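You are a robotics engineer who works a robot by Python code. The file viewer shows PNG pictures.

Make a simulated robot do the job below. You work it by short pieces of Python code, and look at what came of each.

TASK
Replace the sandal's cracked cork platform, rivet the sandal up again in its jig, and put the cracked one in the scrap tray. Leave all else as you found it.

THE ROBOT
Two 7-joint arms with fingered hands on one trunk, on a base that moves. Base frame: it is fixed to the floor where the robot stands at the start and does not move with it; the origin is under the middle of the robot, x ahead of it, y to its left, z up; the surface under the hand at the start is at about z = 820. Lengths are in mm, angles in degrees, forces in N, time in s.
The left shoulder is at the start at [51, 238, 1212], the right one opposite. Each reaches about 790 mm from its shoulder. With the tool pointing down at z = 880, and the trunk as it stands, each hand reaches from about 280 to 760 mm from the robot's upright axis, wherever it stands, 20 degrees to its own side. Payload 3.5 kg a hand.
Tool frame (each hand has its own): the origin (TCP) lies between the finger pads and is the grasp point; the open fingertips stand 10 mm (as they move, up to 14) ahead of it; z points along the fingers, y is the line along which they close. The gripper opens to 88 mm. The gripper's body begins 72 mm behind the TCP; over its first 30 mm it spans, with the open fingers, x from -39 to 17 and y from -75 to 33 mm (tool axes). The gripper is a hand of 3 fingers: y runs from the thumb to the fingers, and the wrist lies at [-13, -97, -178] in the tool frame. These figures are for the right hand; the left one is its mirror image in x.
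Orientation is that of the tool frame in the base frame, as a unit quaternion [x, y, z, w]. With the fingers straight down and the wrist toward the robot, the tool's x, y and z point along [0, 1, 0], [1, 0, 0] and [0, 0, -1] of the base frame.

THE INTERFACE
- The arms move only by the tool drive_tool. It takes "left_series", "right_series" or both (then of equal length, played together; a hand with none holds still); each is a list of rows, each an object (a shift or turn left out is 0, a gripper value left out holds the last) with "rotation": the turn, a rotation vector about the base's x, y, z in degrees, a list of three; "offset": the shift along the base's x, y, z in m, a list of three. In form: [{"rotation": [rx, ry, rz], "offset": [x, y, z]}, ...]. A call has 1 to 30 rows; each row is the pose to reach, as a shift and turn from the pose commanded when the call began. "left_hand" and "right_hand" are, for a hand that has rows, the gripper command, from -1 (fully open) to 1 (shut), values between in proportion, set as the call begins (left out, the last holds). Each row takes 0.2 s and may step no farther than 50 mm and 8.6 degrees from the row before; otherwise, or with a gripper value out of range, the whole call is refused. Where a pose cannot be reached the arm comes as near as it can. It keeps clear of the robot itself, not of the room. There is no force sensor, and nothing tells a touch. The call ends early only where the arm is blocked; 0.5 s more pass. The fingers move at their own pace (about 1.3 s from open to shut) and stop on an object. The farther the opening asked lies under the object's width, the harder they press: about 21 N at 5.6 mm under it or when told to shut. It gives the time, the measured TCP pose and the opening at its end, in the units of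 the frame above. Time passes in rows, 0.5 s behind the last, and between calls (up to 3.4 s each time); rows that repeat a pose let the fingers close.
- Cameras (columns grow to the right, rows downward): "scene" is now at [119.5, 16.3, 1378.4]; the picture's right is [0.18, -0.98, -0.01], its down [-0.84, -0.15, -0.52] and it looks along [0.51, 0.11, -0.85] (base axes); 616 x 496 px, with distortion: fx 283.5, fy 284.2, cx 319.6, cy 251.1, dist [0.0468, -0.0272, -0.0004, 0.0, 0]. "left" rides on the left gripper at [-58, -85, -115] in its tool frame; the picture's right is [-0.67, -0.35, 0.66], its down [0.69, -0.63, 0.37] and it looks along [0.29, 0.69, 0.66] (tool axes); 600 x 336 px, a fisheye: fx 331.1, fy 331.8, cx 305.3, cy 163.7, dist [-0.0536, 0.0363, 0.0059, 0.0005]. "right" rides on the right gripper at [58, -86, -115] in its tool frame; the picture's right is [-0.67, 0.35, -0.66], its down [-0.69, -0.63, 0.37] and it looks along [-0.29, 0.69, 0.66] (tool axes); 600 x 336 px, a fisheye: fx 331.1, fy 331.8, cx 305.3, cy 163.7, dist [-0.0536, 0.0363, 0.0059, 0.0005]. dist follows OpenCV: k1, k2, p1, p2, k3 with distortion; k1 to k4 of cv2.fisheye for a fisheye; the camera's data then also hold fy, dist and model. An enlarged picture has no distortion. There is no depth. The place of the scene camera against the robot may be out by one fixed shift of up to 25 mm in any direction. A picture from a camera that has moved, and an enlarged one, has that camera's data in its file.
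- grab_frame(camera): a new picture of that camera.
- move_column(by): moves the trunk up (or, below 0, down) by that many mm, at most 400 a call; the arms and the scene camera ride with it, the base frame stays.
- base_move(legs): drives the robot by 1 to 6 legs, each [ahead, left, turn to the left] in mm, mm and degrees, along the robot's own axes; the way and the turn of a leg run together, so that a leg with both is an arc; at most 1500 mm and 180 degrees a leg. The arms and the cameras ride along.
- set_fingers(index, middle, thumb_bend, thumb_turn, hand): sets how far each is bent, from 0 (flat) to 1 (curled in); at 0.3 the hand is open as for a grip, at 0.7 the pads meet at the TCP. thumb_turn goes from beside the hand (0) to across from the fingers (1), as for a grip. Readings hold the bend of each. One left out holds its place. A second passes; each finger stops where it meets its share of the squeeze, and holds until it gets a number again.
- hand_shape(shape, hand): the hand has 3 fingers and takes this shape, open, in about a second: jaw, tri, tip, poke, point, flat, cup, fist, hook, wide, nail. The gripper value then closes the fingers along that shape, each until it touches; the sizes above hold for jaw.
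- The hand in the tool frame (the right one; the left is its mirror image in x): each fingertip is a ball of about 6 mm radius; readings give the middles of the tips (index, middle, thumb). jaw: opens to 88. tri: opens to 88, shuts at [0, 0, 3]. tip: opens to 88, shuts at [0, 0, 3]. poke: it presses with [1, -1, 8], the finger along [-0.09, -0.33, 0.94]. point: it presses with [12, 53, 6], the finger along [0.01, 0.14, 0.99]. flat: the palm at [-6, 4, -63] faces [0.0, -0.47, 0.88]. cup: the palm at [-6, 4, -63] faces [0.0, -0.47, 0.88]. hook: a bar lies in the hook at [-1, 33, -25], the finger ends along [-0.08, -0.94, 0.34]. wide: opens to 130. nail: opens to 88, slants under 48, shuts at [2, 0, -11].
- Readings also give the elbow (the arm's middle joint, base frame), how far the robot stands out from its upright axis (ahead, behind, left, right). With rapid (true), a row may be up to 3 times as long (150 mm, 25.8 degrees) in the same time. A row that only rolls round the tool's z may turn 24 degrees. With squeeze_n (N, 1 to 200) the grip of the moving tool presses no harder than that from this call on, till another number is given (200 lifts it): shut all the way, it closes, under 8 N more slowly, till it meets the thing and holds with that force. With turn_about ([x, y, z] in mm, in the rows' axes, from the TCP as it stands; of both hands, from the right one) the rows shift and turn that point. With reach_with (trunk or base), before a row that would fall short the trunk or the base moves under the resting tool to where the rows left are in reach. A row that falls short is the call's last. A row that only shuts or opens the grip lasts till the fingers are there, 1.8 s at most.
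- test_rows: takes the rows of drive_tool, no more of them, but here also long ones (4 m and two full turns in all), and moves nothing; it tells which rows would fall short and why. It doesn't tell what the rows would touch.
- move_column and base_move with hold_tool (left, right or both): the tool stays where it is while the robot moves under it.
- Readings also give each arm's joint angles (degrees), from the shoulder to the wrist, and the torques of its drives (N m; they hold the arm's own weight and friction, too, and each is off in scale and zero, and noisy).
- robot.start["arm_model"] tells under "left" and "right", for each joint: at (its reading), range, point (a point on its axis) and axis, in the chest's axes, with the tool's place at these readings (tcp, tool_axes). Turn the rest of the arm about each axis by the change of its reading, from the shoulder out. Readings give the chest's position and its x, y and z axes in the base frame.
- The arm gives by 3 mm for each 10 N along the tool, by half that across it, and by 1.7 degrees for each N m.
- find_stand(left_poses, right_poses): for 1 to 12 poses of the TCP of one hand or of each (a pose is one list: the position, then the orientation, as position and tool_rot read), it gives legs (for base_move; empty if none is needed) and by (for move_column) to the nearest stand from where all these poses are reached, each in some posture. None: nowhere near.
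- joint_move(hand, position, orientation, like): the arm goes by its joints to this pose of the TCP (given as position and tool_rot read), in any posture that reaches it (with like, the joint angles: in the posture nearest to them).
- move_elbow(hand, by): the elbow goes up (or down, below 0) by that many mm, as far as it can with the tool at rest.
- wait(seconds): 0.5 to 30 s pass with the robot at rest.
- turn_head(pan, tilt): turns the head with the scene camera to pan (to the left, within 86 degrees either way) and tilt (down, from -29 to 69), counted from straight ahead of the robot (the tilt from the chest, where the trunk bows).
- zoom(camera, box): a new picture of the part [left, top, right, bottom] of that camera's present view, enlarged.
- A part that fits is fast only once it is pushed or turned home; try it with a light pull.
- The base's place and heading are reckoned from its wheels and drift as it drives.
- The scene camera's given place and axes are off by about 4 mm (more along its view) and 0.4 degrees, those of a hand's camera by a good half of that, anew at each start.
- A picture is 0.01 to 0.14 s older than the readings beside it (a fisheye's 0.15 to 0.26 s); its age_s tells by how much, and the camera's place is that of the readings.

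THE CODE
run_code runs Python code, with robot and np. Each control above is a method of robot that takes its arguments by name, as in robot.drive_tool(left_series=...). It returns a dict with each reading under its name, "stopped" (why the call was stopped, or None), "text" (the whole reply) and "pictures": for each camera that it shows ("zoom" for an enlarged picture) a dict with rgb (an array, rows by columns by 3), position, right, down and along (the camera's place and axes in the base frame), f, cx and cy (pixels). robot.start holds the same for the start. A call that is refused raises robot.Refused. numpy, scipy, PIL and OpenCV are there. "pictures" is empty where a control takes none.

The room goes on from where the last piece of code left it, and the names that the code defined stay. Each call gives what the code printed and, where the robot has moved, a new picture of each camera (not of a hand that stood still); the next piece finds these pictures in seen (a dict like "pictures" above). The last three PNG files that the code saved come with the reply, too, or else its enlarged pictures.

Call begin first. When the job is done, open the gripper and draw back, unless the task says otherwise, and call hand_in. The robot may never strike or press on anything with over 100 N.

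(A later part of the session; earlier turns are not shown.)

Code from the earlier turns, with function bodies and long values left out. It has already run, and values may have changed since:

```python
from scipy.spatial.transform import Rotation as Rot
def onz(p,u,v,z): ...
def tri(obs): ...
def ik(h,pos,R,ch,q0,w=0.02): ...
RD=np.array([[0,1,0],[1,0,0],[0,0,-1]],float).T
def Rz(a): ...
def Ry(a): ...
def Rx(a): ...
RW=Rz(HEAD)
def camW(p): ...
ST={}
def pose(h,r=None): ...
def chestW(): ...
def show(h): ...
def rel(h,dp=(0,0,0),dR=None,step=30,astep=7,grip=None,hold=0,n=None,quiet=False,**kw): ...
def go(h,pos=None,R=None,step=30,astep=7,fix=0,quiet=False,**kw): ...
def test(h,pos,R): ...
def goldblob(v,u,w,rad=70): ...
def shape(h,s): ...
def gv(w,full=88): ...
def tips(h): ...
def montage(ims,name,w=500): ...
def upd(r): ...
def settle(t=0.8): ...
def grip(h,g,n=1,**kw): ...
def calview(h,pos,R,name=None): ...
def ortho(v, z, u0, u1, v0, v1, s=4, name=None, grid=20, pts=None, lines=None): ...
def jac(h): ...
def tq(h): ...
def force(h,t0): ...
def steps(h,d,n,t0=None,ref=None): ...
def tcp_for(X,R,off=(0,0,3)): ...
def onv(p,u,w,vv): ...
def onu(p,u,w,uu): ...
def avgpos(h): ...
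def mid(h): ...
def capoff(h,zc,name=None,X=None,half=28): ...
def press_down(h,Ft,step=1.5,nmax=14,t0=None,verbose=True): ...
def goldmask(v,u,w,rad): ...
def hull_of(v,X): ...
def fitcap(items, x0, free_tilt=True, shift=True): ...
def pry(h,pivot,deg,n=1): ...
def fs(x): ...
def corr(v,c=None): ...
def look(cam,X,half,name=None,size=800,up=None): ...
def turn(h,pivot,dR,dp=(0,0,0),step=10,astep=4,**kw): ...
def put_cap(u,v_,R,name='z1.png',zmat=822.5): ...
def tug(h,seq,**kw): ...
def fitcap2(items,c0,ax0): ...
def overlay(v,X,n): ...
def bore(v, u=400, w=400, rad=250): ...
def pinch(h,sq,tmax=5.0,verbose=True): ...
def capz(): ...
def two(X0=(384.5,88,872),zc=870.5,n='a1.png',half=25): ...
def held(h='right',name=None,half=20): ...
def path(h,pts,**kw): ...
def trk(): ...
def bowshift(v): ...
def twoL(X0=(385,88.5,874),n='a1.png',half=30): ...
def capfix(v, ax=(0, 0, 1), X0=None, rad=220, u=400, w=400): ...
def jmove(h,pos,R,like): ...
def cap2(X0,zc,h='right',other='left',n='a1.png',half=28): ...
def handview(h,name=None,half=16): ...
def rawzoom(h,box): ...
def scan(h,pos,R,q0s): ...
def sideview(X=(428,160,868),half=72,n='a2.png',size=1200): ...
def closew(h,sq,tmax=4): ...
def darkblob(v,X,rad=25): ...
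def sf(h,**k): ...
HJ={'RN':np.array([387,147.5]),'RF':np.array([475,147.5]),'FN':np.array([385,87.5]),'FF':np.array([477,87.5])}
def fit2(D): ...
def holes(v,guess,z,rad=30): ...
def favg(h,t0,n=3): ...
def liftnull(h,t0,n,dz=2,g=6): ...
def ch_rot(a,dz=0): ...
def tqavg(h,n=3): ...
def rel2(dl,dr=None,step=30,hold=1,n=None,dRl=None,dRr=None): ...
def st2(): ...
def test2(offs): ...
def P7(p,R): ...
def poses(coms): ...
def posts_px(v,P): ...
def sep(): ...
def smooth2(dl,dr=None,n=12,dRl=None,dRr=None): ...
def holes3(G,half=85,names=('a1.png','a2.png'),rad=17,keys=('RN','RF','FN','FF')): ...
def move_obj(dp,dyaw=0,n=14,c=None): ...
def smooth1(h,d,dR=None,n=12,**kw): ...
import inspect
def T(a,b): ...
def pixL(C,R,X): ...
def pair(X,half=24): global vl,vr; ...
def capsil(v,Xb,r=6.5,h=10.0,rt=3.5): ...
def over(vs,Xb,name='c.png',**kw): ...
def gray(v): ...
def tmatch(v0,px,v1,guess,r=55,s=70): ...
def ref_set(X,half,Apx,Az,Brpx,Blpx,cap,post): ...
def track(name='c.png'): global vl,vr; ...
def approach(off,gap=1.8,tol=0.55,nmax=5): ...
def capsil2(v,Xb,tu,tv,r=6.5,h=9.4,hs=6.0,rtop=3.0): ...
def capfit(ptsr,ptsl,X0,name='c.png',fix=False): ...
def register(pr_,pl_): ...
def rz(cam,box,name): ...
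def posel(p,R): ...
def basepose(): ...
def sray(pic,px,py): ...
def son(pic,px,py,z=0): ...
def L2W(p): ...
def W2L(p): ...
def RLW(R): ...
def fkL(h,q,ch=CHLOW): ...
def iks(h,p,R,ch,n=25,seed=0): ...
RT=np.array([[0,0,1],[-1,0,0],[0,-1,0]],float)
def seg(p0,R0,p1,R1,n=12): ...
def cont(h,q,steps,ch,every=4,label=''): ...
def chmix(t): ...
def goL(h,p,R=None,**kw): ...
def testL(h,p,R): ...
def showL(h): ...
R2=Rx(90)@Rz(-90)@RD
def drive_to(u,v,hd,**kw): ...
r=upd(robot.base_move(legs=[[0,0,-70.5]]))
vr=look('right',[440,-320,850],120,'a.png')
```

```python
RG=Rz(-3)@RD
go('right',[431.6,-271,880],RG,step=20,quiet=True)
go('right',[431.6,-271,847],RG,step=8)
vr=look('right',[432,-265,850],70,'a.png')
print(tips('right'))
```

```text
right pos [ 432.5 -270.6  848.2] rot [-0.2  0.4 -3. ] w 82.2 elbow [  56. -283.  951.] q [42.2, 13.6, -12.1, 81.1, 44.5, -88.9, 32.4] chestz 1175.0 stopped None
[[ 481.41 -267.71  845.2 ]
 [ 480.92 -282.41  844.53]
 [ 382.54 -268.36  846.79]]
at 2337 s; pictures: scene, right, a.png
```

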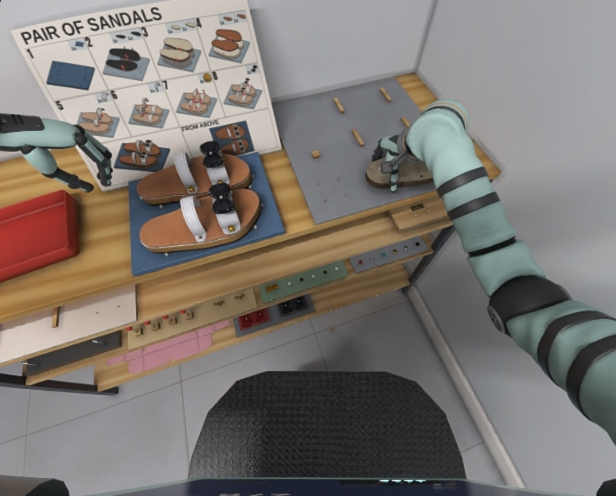

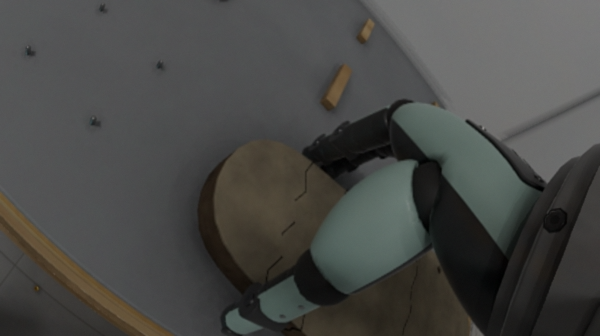

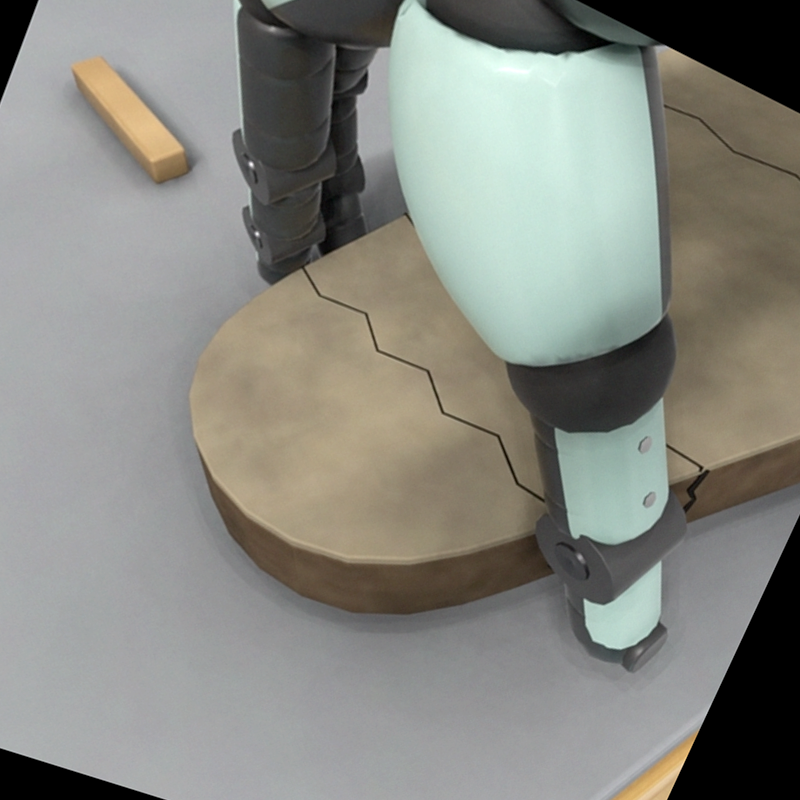

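```python
closew('right',12)
rel('right',[0,0,2.5],n=2,quiet=True)
p,R=pose('right'); piv=np.array([440,-413,p[2]])
rows=[]
n=22
for i in range(n):
    k=(1-np.cos(np.pi*(i+1)/n))/2; a=42*k
    q=piv+np.array([7*k,0,0])+Rz(a)@(p-piv)
    rows.append(dict(offset=[float(x) for x in RW@(q-p)/1000],rotation=[0,0,float(a)]))
print(robot.test_rows(right_series=rows)['text'])
r=upd(robot.drive_tool(right_series=rows)); print(r['stopped']); show('right')
vs=look('scene',[410,-360,845],150,'a.png')
vl=look('left',[410,-360,845],150,'b.png')
```

```text
close [69.9, 70.2] [[4.9, 41.5, 3.2], [-9.3, 43.7, 2.8], [-0.3, -39.0, 2.9]]
every row is in reach
right fingertips at the last pose, as now bent (base frame): [[264.0, -353.0, 848.0], [270.0, -365.0, 849.0], [189.0, -381.0, 849.0]]
None
right pos [ 343.  -312.7  852.6] rot [ 0.3 -0.2 38.6] w 70.1 elbow [  -1. -352.  955.] q [35.1, 28.6, -7.9, 87.0, 87.2, -98.0, -9.1] chestz 1174.3 stopped None
at 2345 s; pictures: scene, right, a.png, b.png
```

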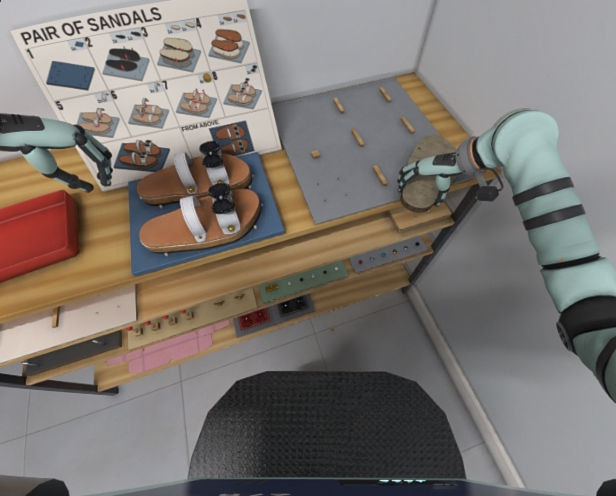

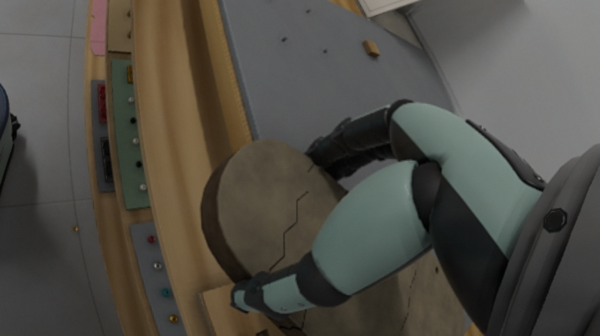

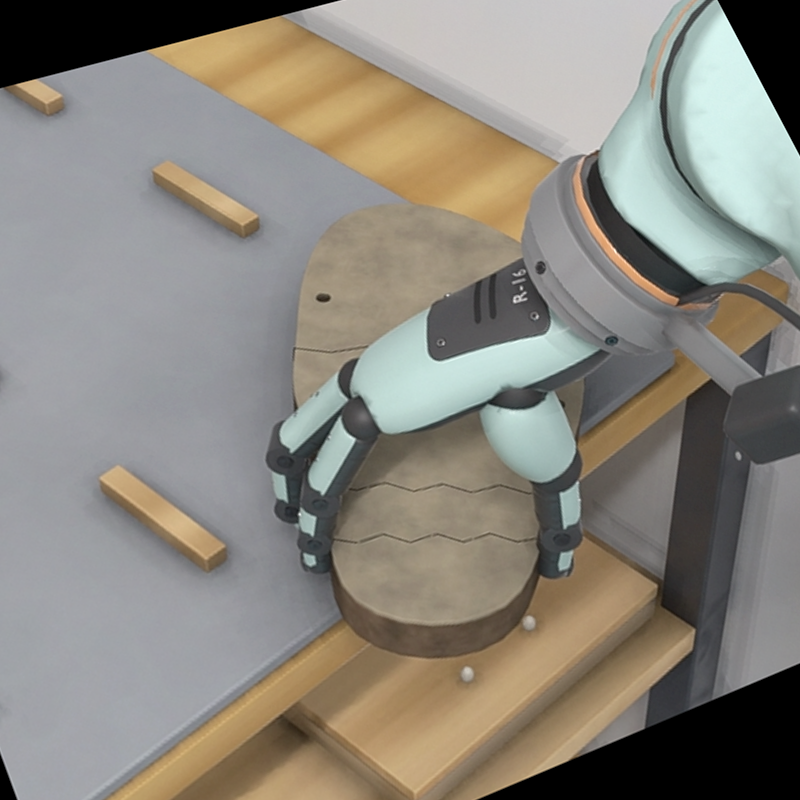

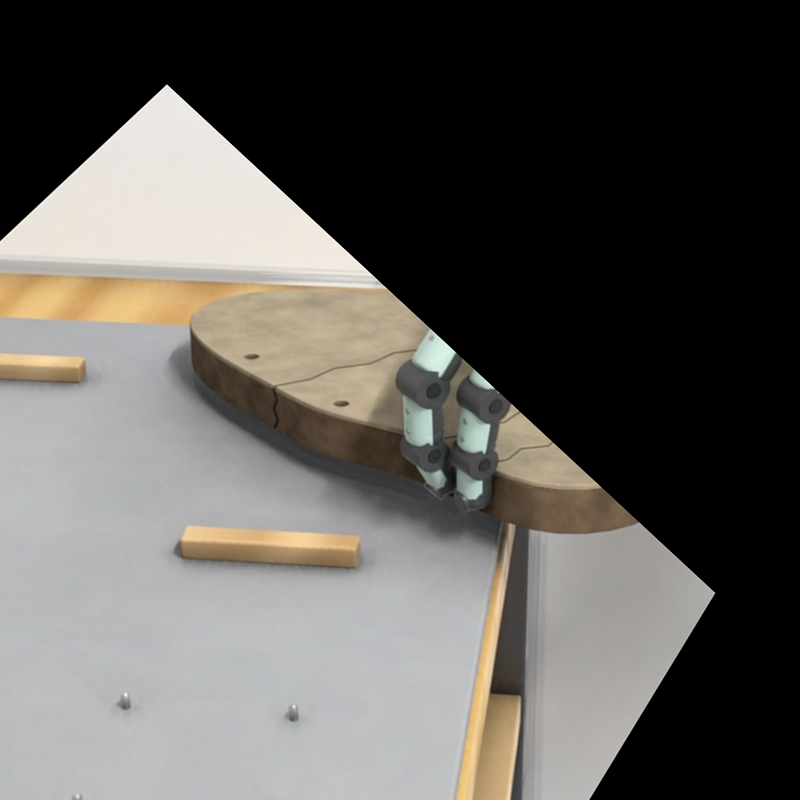

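```python
t0=tq('right')
rel('right',[0,0,-7],n=4,quiet=True); print(force('right',t0).round(1))
press_down('right',1.2,step=1.5,nmax=5,t0=t0)
grip('right',gv(84),n=4)
vs=look('scene',[410,-360,845],150,'a.png')
rel('right',[0,0,60],step=12,quiet=True)
vr=look('right',[380,-335,850],110,'b.png')
vs=look('scene',[410,-360,845],150,'c.png')
```

```text
[-0.5  0.2  0.2]
  right 0 [ 344.8 -312.4  843.3] [ 0.3  0.2 -0.2]
  right 1 [ 344.7 -312.8  842.9] [-0.4  0.2  0.6]
  right 2 [ 343.8 -312.8  841.8] [-0.3  0.3  0.8]
  right 3 [ 344.3 -313.   840.8] [-0.6  0.4  3.2]
grip -0.909 w 78.2 [0.33, 0.32, 0.35, 0.97] [[4.6, 47.6, 2.0], [-9.0, 48.2, 2.9], [0.0, -49.1, 1.8]] [ 344.1 -313.   838.7]
at 2357 s; pictures: scene, right, a.png, b.png, c.png
```

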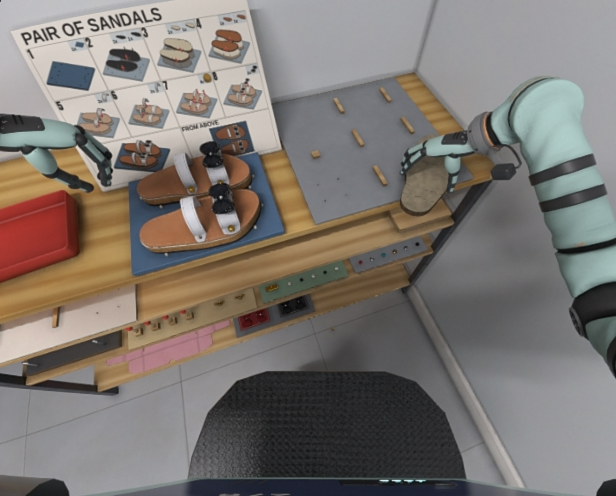

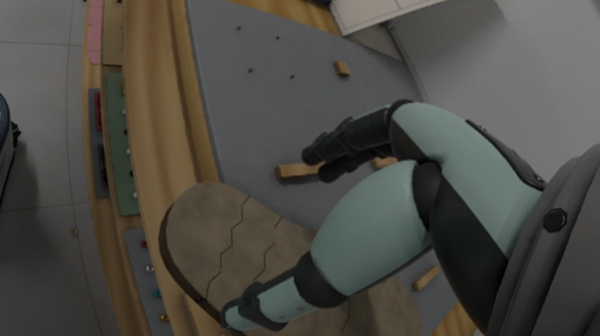

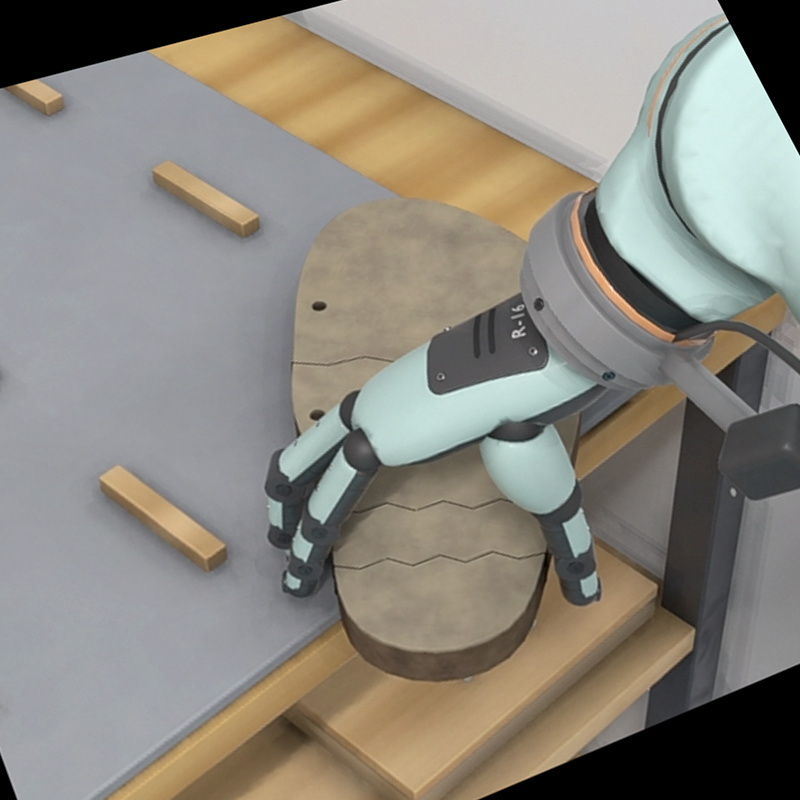

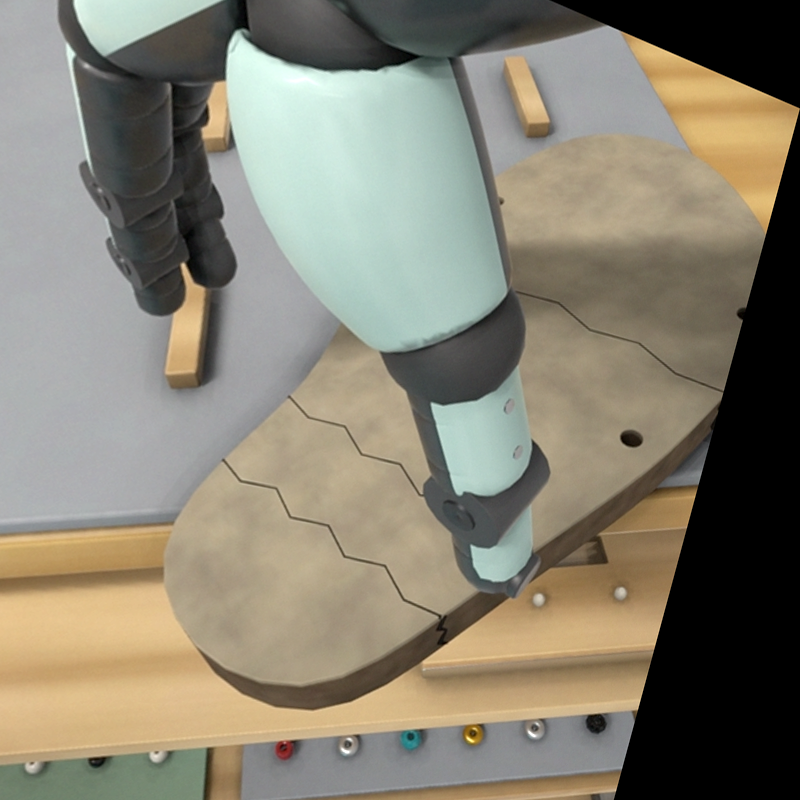

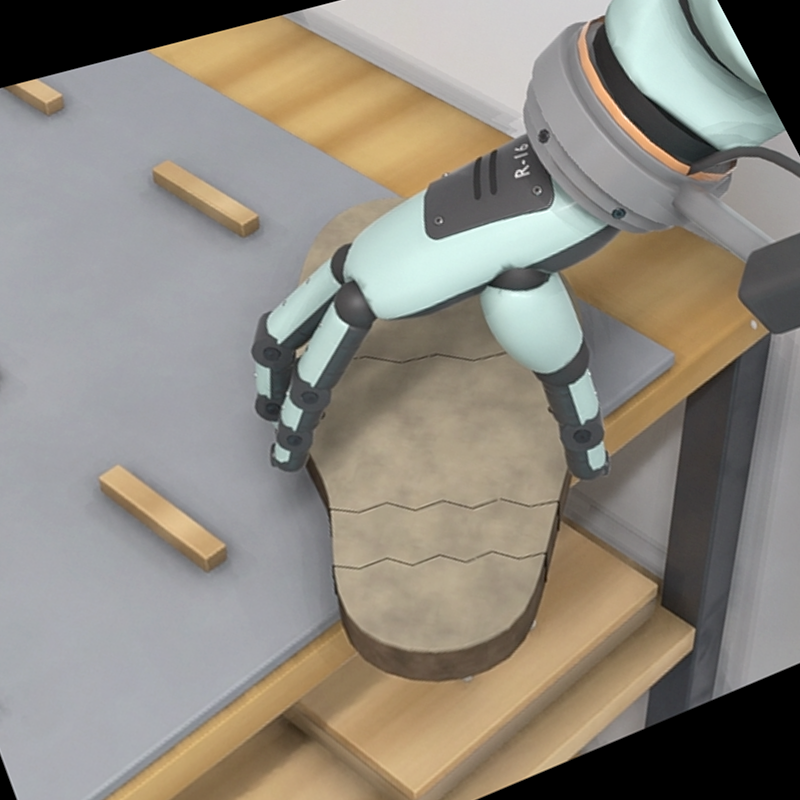

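```python
for a,b in (((223,460),(334,568)),((441,616),(546,553)),((289,396),(332,510))):
    print(tri([(vr,*a),(vs,*b)]), onz(vr,*a,845.5).round(1))
for q in ((164,570),(185,630),(235,672),(300,682),(370,658)): print(onz(vr,*q,844).round(1))
print('toe',onz(vr,690,148,856).round(1),'mat edge',onz(vr,10,531,826.8).round(1),onz(vr,160,524,826.8).round(1),'bench edge',onz(vr,10,562,820).round(1))
RH=Rz(-44)@Ry(-90)@RD
test('right',[318,-283,836],RH)
print(ik('right',[335,-303,836],RH,chestW(),ST['right_joint angles']))
```

```text
(array([ 370.61, -285.74,  840.42]), array([0.25, 0.25])) [ 367.2 -286.8  845.5]
(array([ 319.77, -339.1 ,  843.47]), array([0.24, 0.24])) [ 318.6 -338.9  845.5]
(array([ 389.86, -303.83,  842.42]), array([0.53, 0.53])) [ 387.9 -304.2  845.5]
[ 336.9 -274.2  844. ]
[ 321.2 -280.6  844. ]
[ 310.5 -292.4  844. ]
[ 307.  -306.6  844. ]
[ 310.9 -322.1  844. ]
toe [ 484.6 -451.   856. ] mat edge [ 362.1 -225.7  826.8] [ 360.6 -266.6  826.8] bench edge [ 356.4 -224.5  820. ]
every row is in reach
right fingertips at the last pose, as now bent (base frame): [[216.0, -331.0, 885.0], [204.0, -338.0, 885.0], [211.0, -333.0, 788.0]]
(array([ 15.46,  -4.12,  -9.96,  57.3 ,   5.78,  84.88, -63.25]), np.float64(0.03385037516858627), np.float64(0.02643878685076585), array([[-110.72, -114.99, 1172.61],
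       [-128.37, -179.98, 1172.72],
       [-113.91, -177.45, 1083.63],
       [ -51.74, -173.97,  880.16],
       [  20.44, -177.21,  817.04],
       [ 198.19, -188.64,  739.17],
       [ 229.83, -219.16,  772.27]]))
at 2357 s; pictures: scene
```

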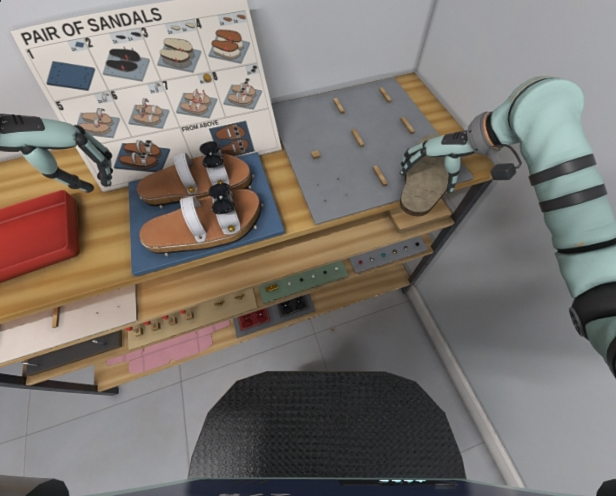

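```python
RH=Rz(-44.4)@Ry(-93)@RD; ax=RH[:,2]; PH=np.array([337.4,-307,835.5])
rel('right',[-25,15,25],step=20,quiet=True)
go('right',[290,-262,925],Rz(-20)@RD,step=25,astep=6)
grip('right',gv(56),n=2)
test('right',PH-ax*75+[0,0,40],Rz(-44.4)@Ry(-50)@RD)
go('right',PH-ax*75+[0,0,40],Rz(-44.4)@Ry(-50)@RD,step=20,astep=5)
go('right',PH-ax*60,RH,step=15,astep=5)
vr=look('right',PH-ax*25,70,'a.png')
vs=look('scene',PH-ax*25,100,'b.png')
```

```text
right pos [ 289.2 -262.3  925.7] rot [  0.1   0.4 -19.8] w 78.2 elbow [ -19. -336.  934.] q [30.5, 26.4, -17.6, 123.9, 62.9, -129.1, 82.2] chestz 1175.2 stopped None
grip -0.273 w 56.1 [0.44, 0.44, 0.45, 0.99] [[5.1, 33.9, 4.5], [-8.9, 34.5, 3.1], [0.0, -34.1, 4.0]] [ 289.2 -262.6  925.6]
every row is in reach
right fingertips at the last pose, as now bent (base frame): [[206.0, -314.0, 895.0], [192.0, -319.0, 896.0], [183.0, -275.0, 844.0]]
right pos [ 283.6 -253.7  871.2] rot [-19.5 -47.5 -41.9] w 56.1 elbow [ -89. -307.  898.] q [17.4, 25.9, -52.3, 113.5, -29.2, -105.4, 115.4] chestz 1175.1 stopped None
right pos [ 295.2 -265.3  832.6] rot [-36.  -87.8 -33.7] w 56.1 elbow [ -50. -259.  892.] q [21.8, 15.5, -55.8, 63.7, -67.6, -119.6, 162.8] chestz 1174.9 stopped None
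at 2368 s; pictures: scene, right, a.png, b.png
```

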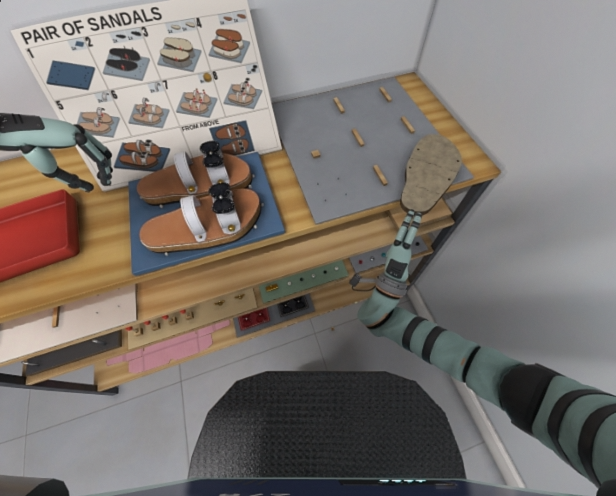

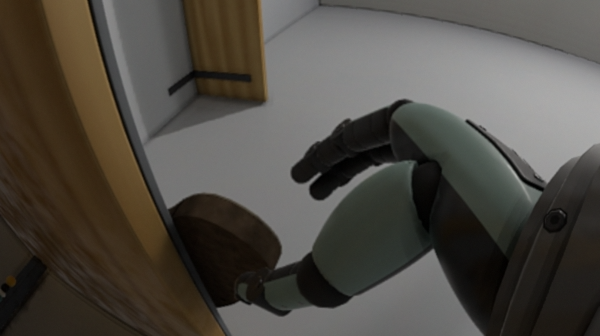

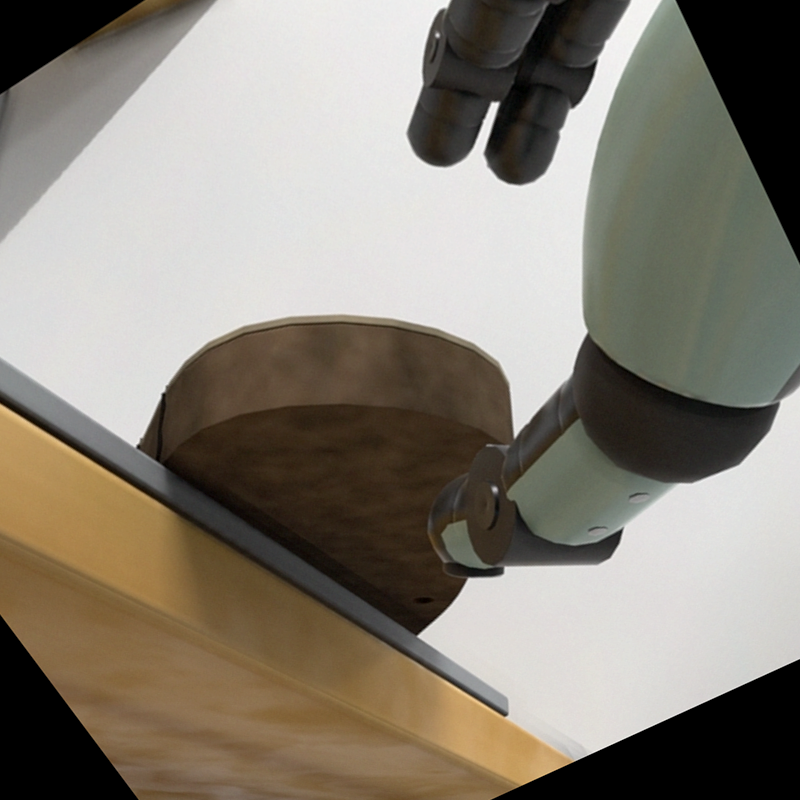

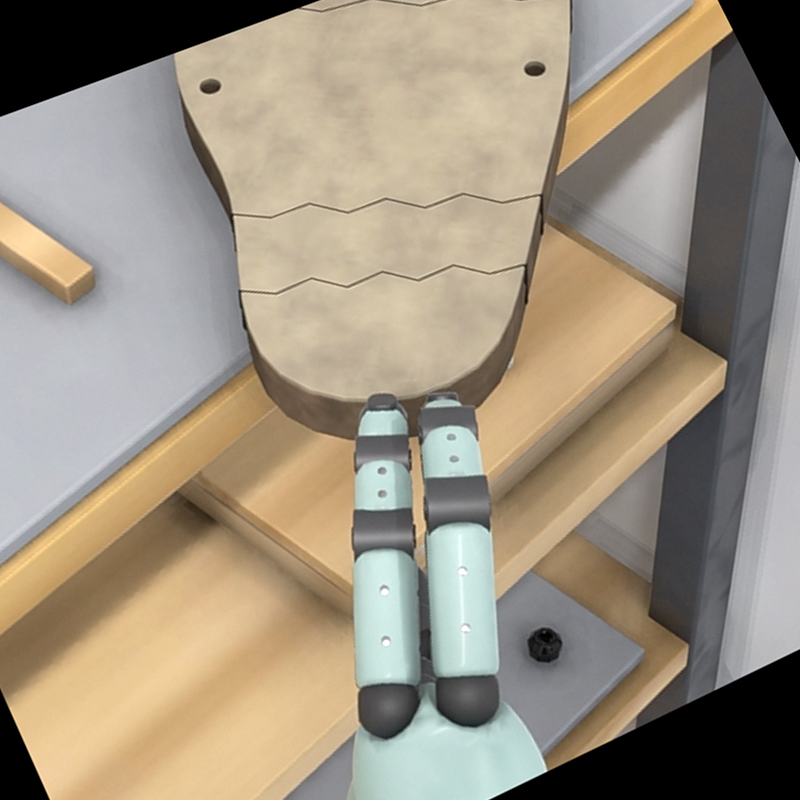

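```python
PH2=PH+RH[:,0]*3
test('right',PH2,RH)
go('right',PH2-ax*22,RH,step=10)
vr=look('right',PH-ax*10,60,'a.png')
go('right',PH2,RH,step=6)
vr=look('right',PH,60,'b.png')
vs=look('scene',PH,100,'c.png')
```

```text
every row is in reach
right fingertips at the last pose, as now bent (base frame): [[229.0, -360.0, 870.0], [216.0, -365.0, 870.0], [226.0, -365.0, 802.0]]
right pos [ 325.  -289.8  833.9] rot [-35.9 -87.8 -33.7] w 56.1 elbow [ -31. -266.  900.] q [25.9, 15.1, -53.9, 57.9, -67.1, -116.5, 164.9] chestz 1174.9 stopped None
right pos [ 338.4 -304.8  835. ] rot [-35.6 -88.1 -34.2] w 56.1 elbow [ -16. -261.  902.] q [28.3, 14.3, -52.4, 53.3, -67.0, -115.5, 167.9] chestz 1174.9 stopped None
at 2372 s; pictures: scene, right, a.png, b.png, c.png
```

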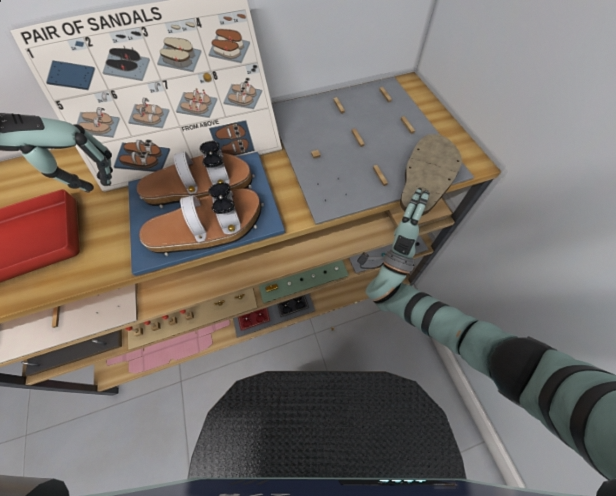

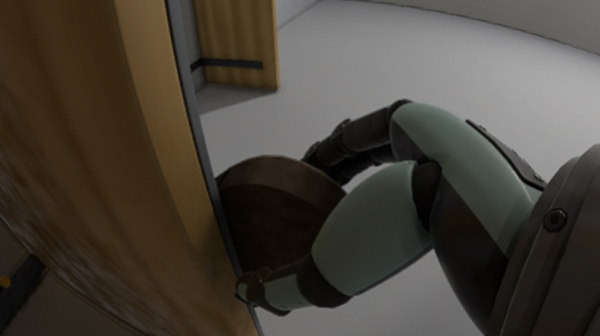

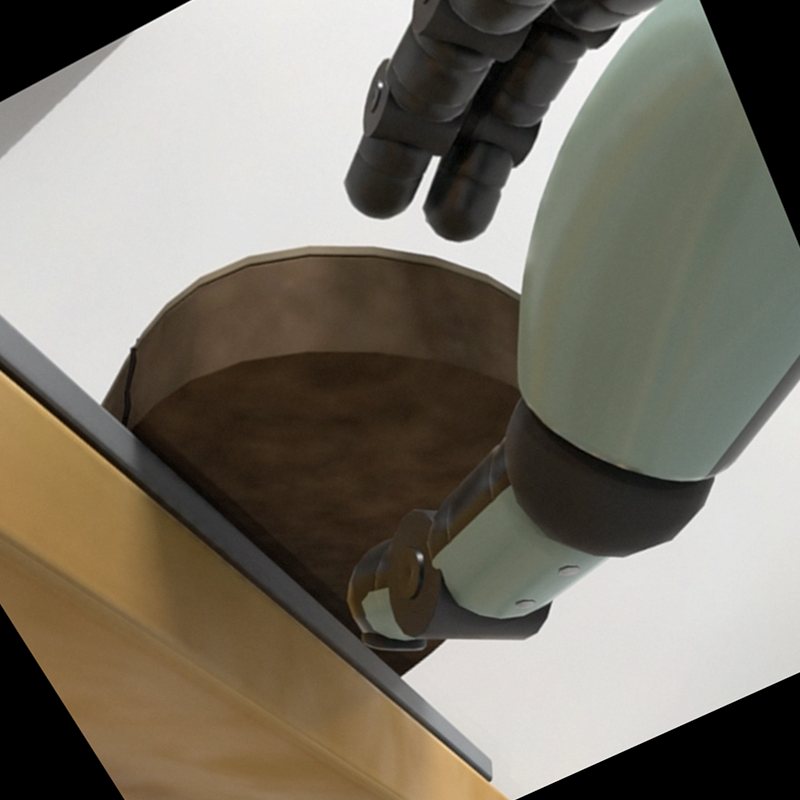

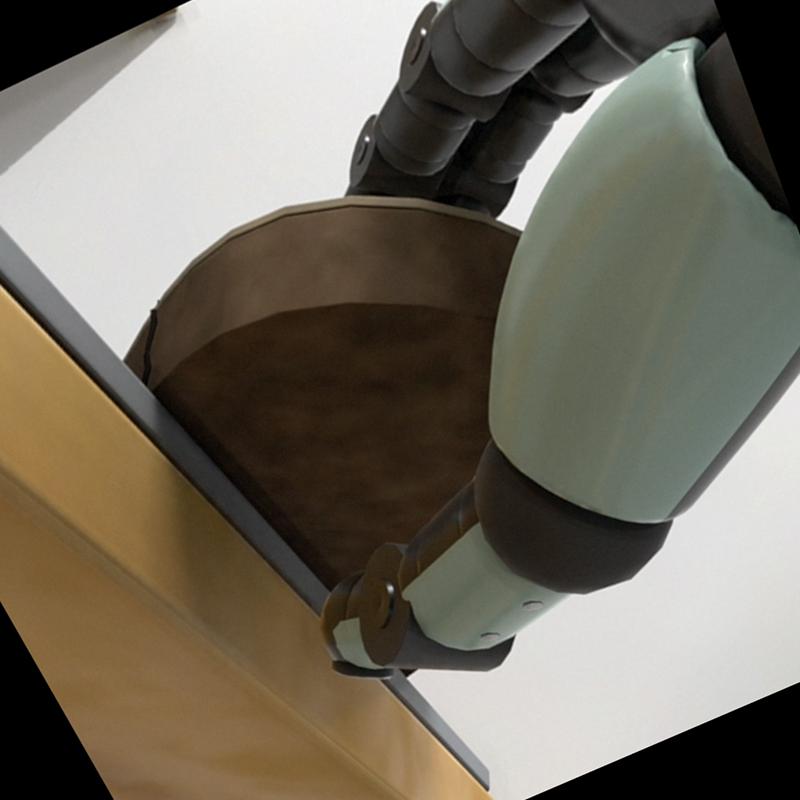

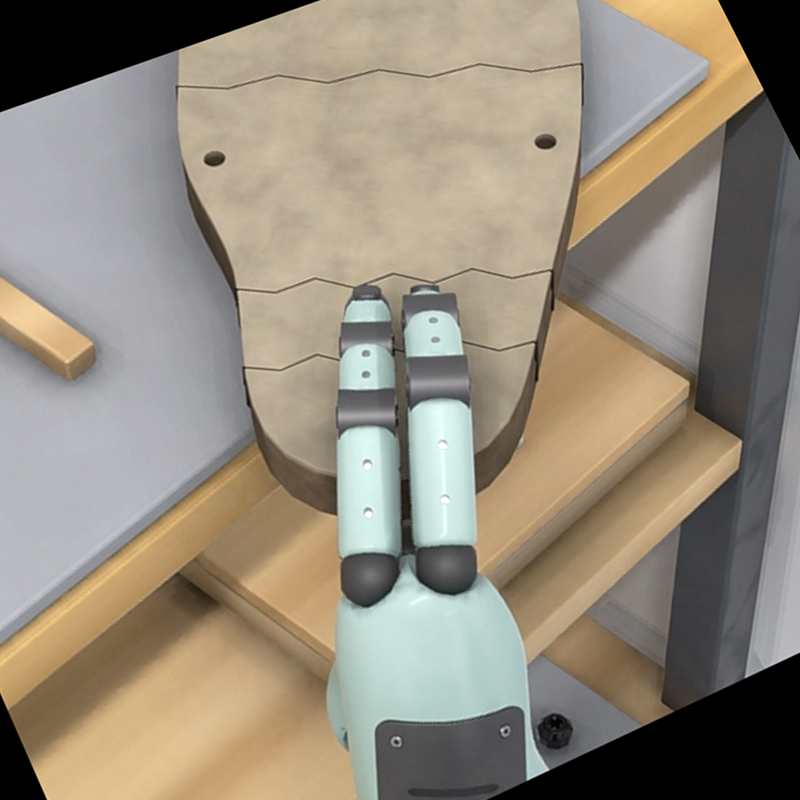

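```python
closew('right',200)
t0=tq('right')
smooth1('right',[0,0,30],n=8); print(force('right',t0).round(2),ST['right_fingertips'])
vs=look('scene',[400,-360,860],150,'a.png')
go('left',[430,150,1000],Rz(-45)@Rx(-35)@RD,step=30,quiet=True)
vl=look('left',[400,-360,860],150,'b.png')
```

```text
close [9.9, 8.2, 8.2] [[6.6, 10.4, 5.0], [-8.1, 10.3, 3.2], [1.4, -15.5, 2.8]]
right pos [ 339.  -304.6  865.6] rot [-35.7 -88.3 -34.1] w 7.8 elbow [ -21. -289.  908.] q [28.6, 19.7, -55.6, 64.4, -63.5, -114.6, 160.4] chestz 1175.2 stopped None
[-0.11  1.76 -4.14] [[7.0, 8.4, 3.8], [-10.1, 10.1, 3.9], [-0.3, -15.2, 3.2]]
at 2381 s; pictures: scene, right, left, a.png, b.png
```

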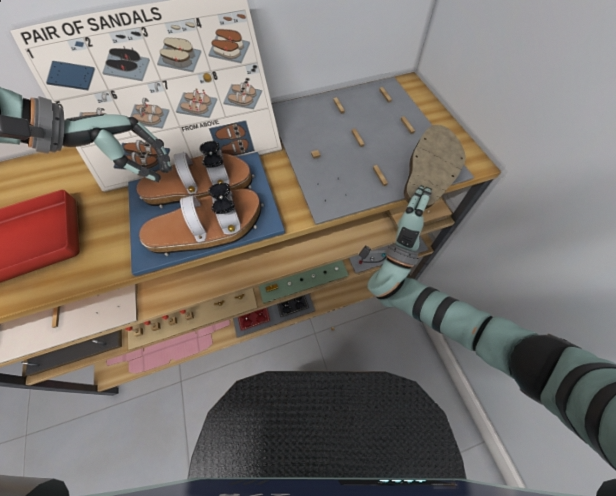

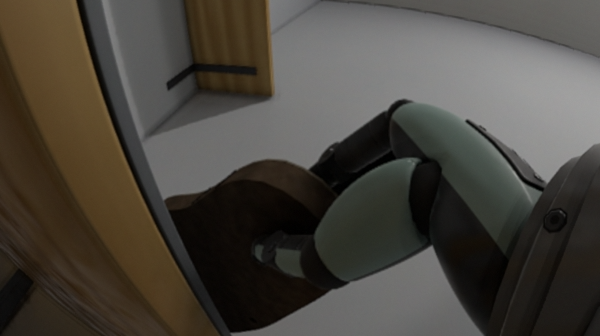

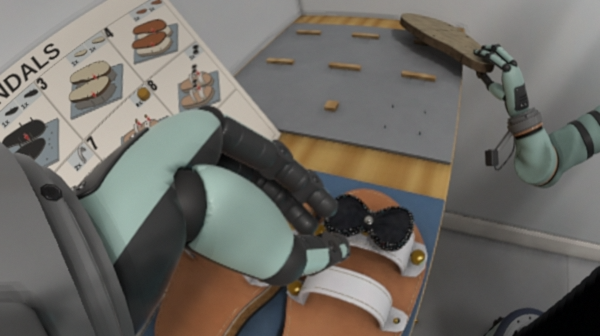

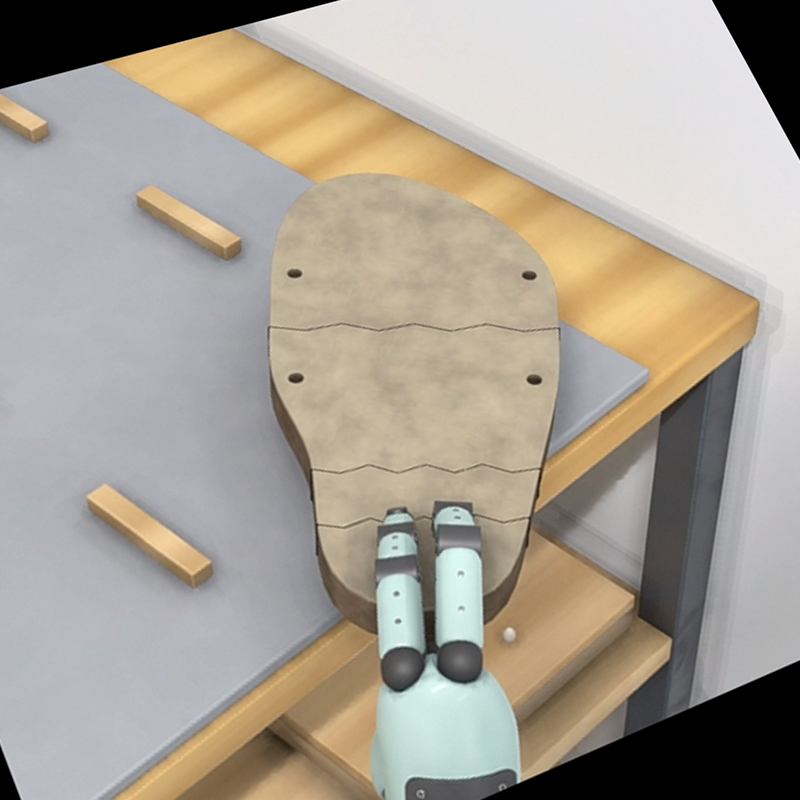

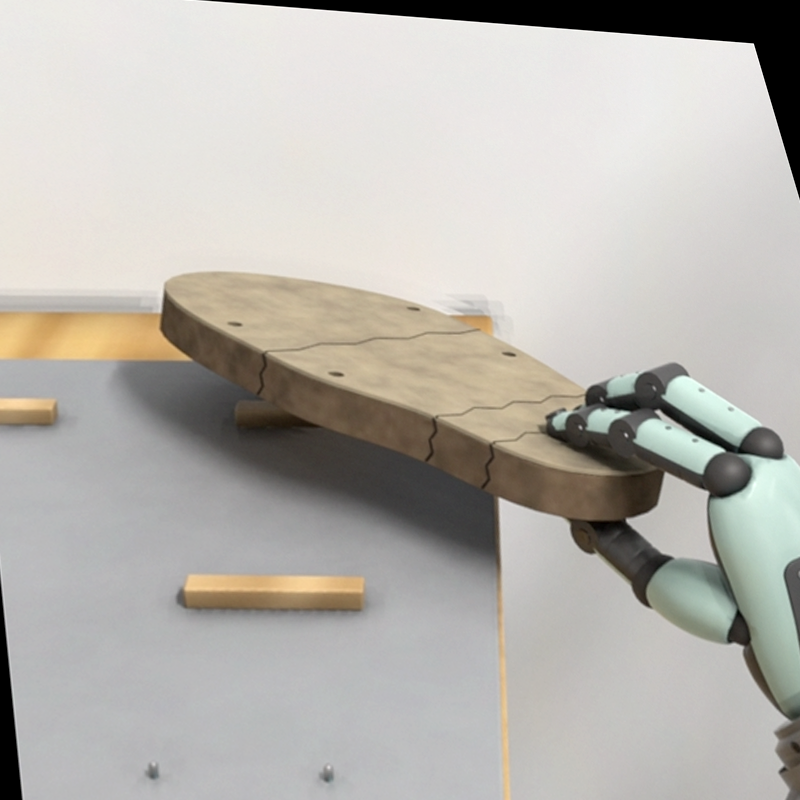

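```python
smooth1('right',[-20,20,70],dR=Rot.from_rotvec(RH[:,0]*np.radians(15)).as_matrix(),n=10)
print(pose('right')[1][:,2])
go('left',[330,330,1020],Rz(-60)@RD,step=30,quiet=True)
r=upd(robot.base_move(legs=[[-170,60,0]])); print(r['stopped'],basepose())
showL('right')
testL('right',[400,-270,980],RD)
goL('right',[400,-270,980],RD,step=15,astep=4,quiet=True); showL('right')
vs=look('scene',L2W([400,-270,880]),170,'a.png')
```

```text
right pos [ 319.1 -284.9  934.7] rot [-29.9 -74.4 -37.1] w 7.6 elbow [ -54. -334.  921.] q [25.8, 30.1, -56.2, 101.4, -49.7, -106.5, 129.4] chestz 1174.6 stopped None
[ 0.7  -0.68 -0.2 ]
None [-225.66  172.79  -19.6 ]
right L pos [ 499.8 -188.9  934.4] z [ 0.89 -0.41 -0.2 ] y [ 0.18 -0.09  0.98] w 7.3 q [  26.   30.  -56.  101.  -50. -106.  129.] elb [ 165. -360.  922.] chest 1176
every row is in reach
right fingertips at the last pose, as now bent (base frame): [[7.0, -177.0, 977.0], [-4.0, -189.0, 978.0], [-16.0, -165.0, 978.0]]
right L pos [ 398.9 -270.5  982. ] z [ 0.  0. -1.] y [ 1. -0.  0.] w 7.3 q [  22.   46.   -1.  140.   88. -133.   89.] elb [ 150. -445.  978.] chest 1176
at 2393 s; pictures: scene, right, left, a.png
```

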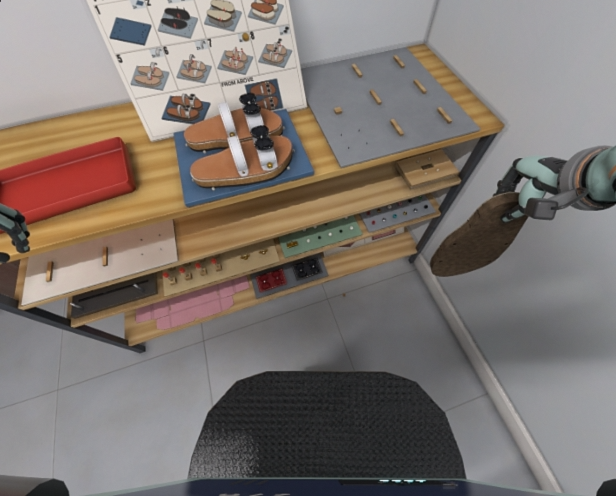

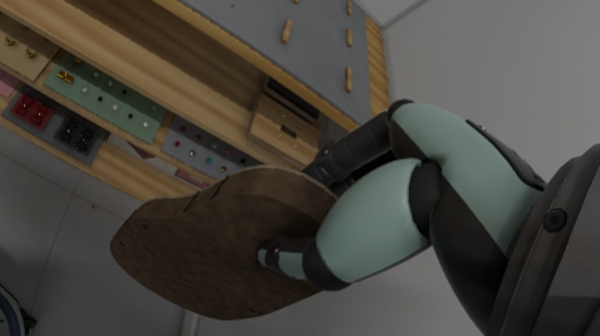

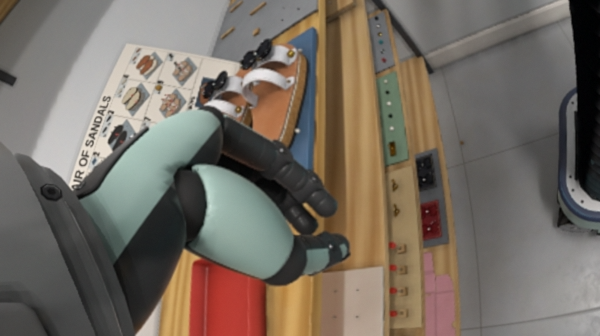

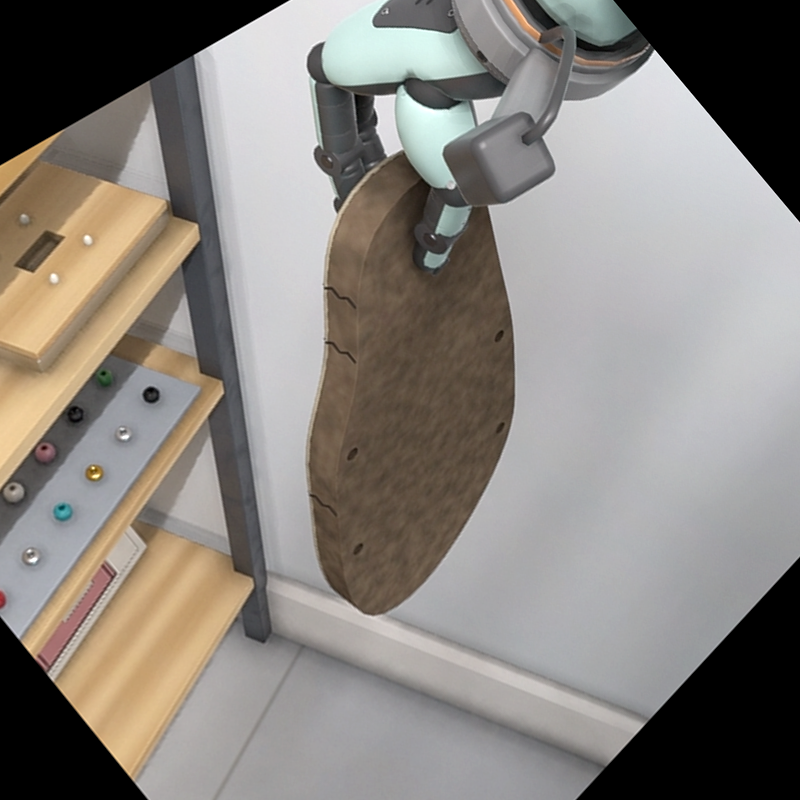

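```python
goL('left',[330,120,960],Rz(-40)@Rx(-45)@RD,step=30,quiet=True); showL('left')
c=L2W([400,-270,880])
vs=look('scene',c,150,'a.png'); vl=look('left',c,150,'b.png'); vr=look('right',c,90,'c.png')
print(HJ)
```

```text
left L pos [331.5 120.1 958.8] z [-0.45 -0.54 -0.71] y [ 0.77 -0.64 -0.  ] w 9.8 q [ 52.  82. -63. 129. 124. -32.  17.] elb [ 186.  512. 1159.] chest 1176
{'RN': array([387. , 147.5]), 'RF': array([475. , 147.5]), 'FN': array([385. ,  87.5]), 'FF': array([477. ,  87.5])}
at 2397 s; pictures: scene, left, a.png, b.png, c.png
```

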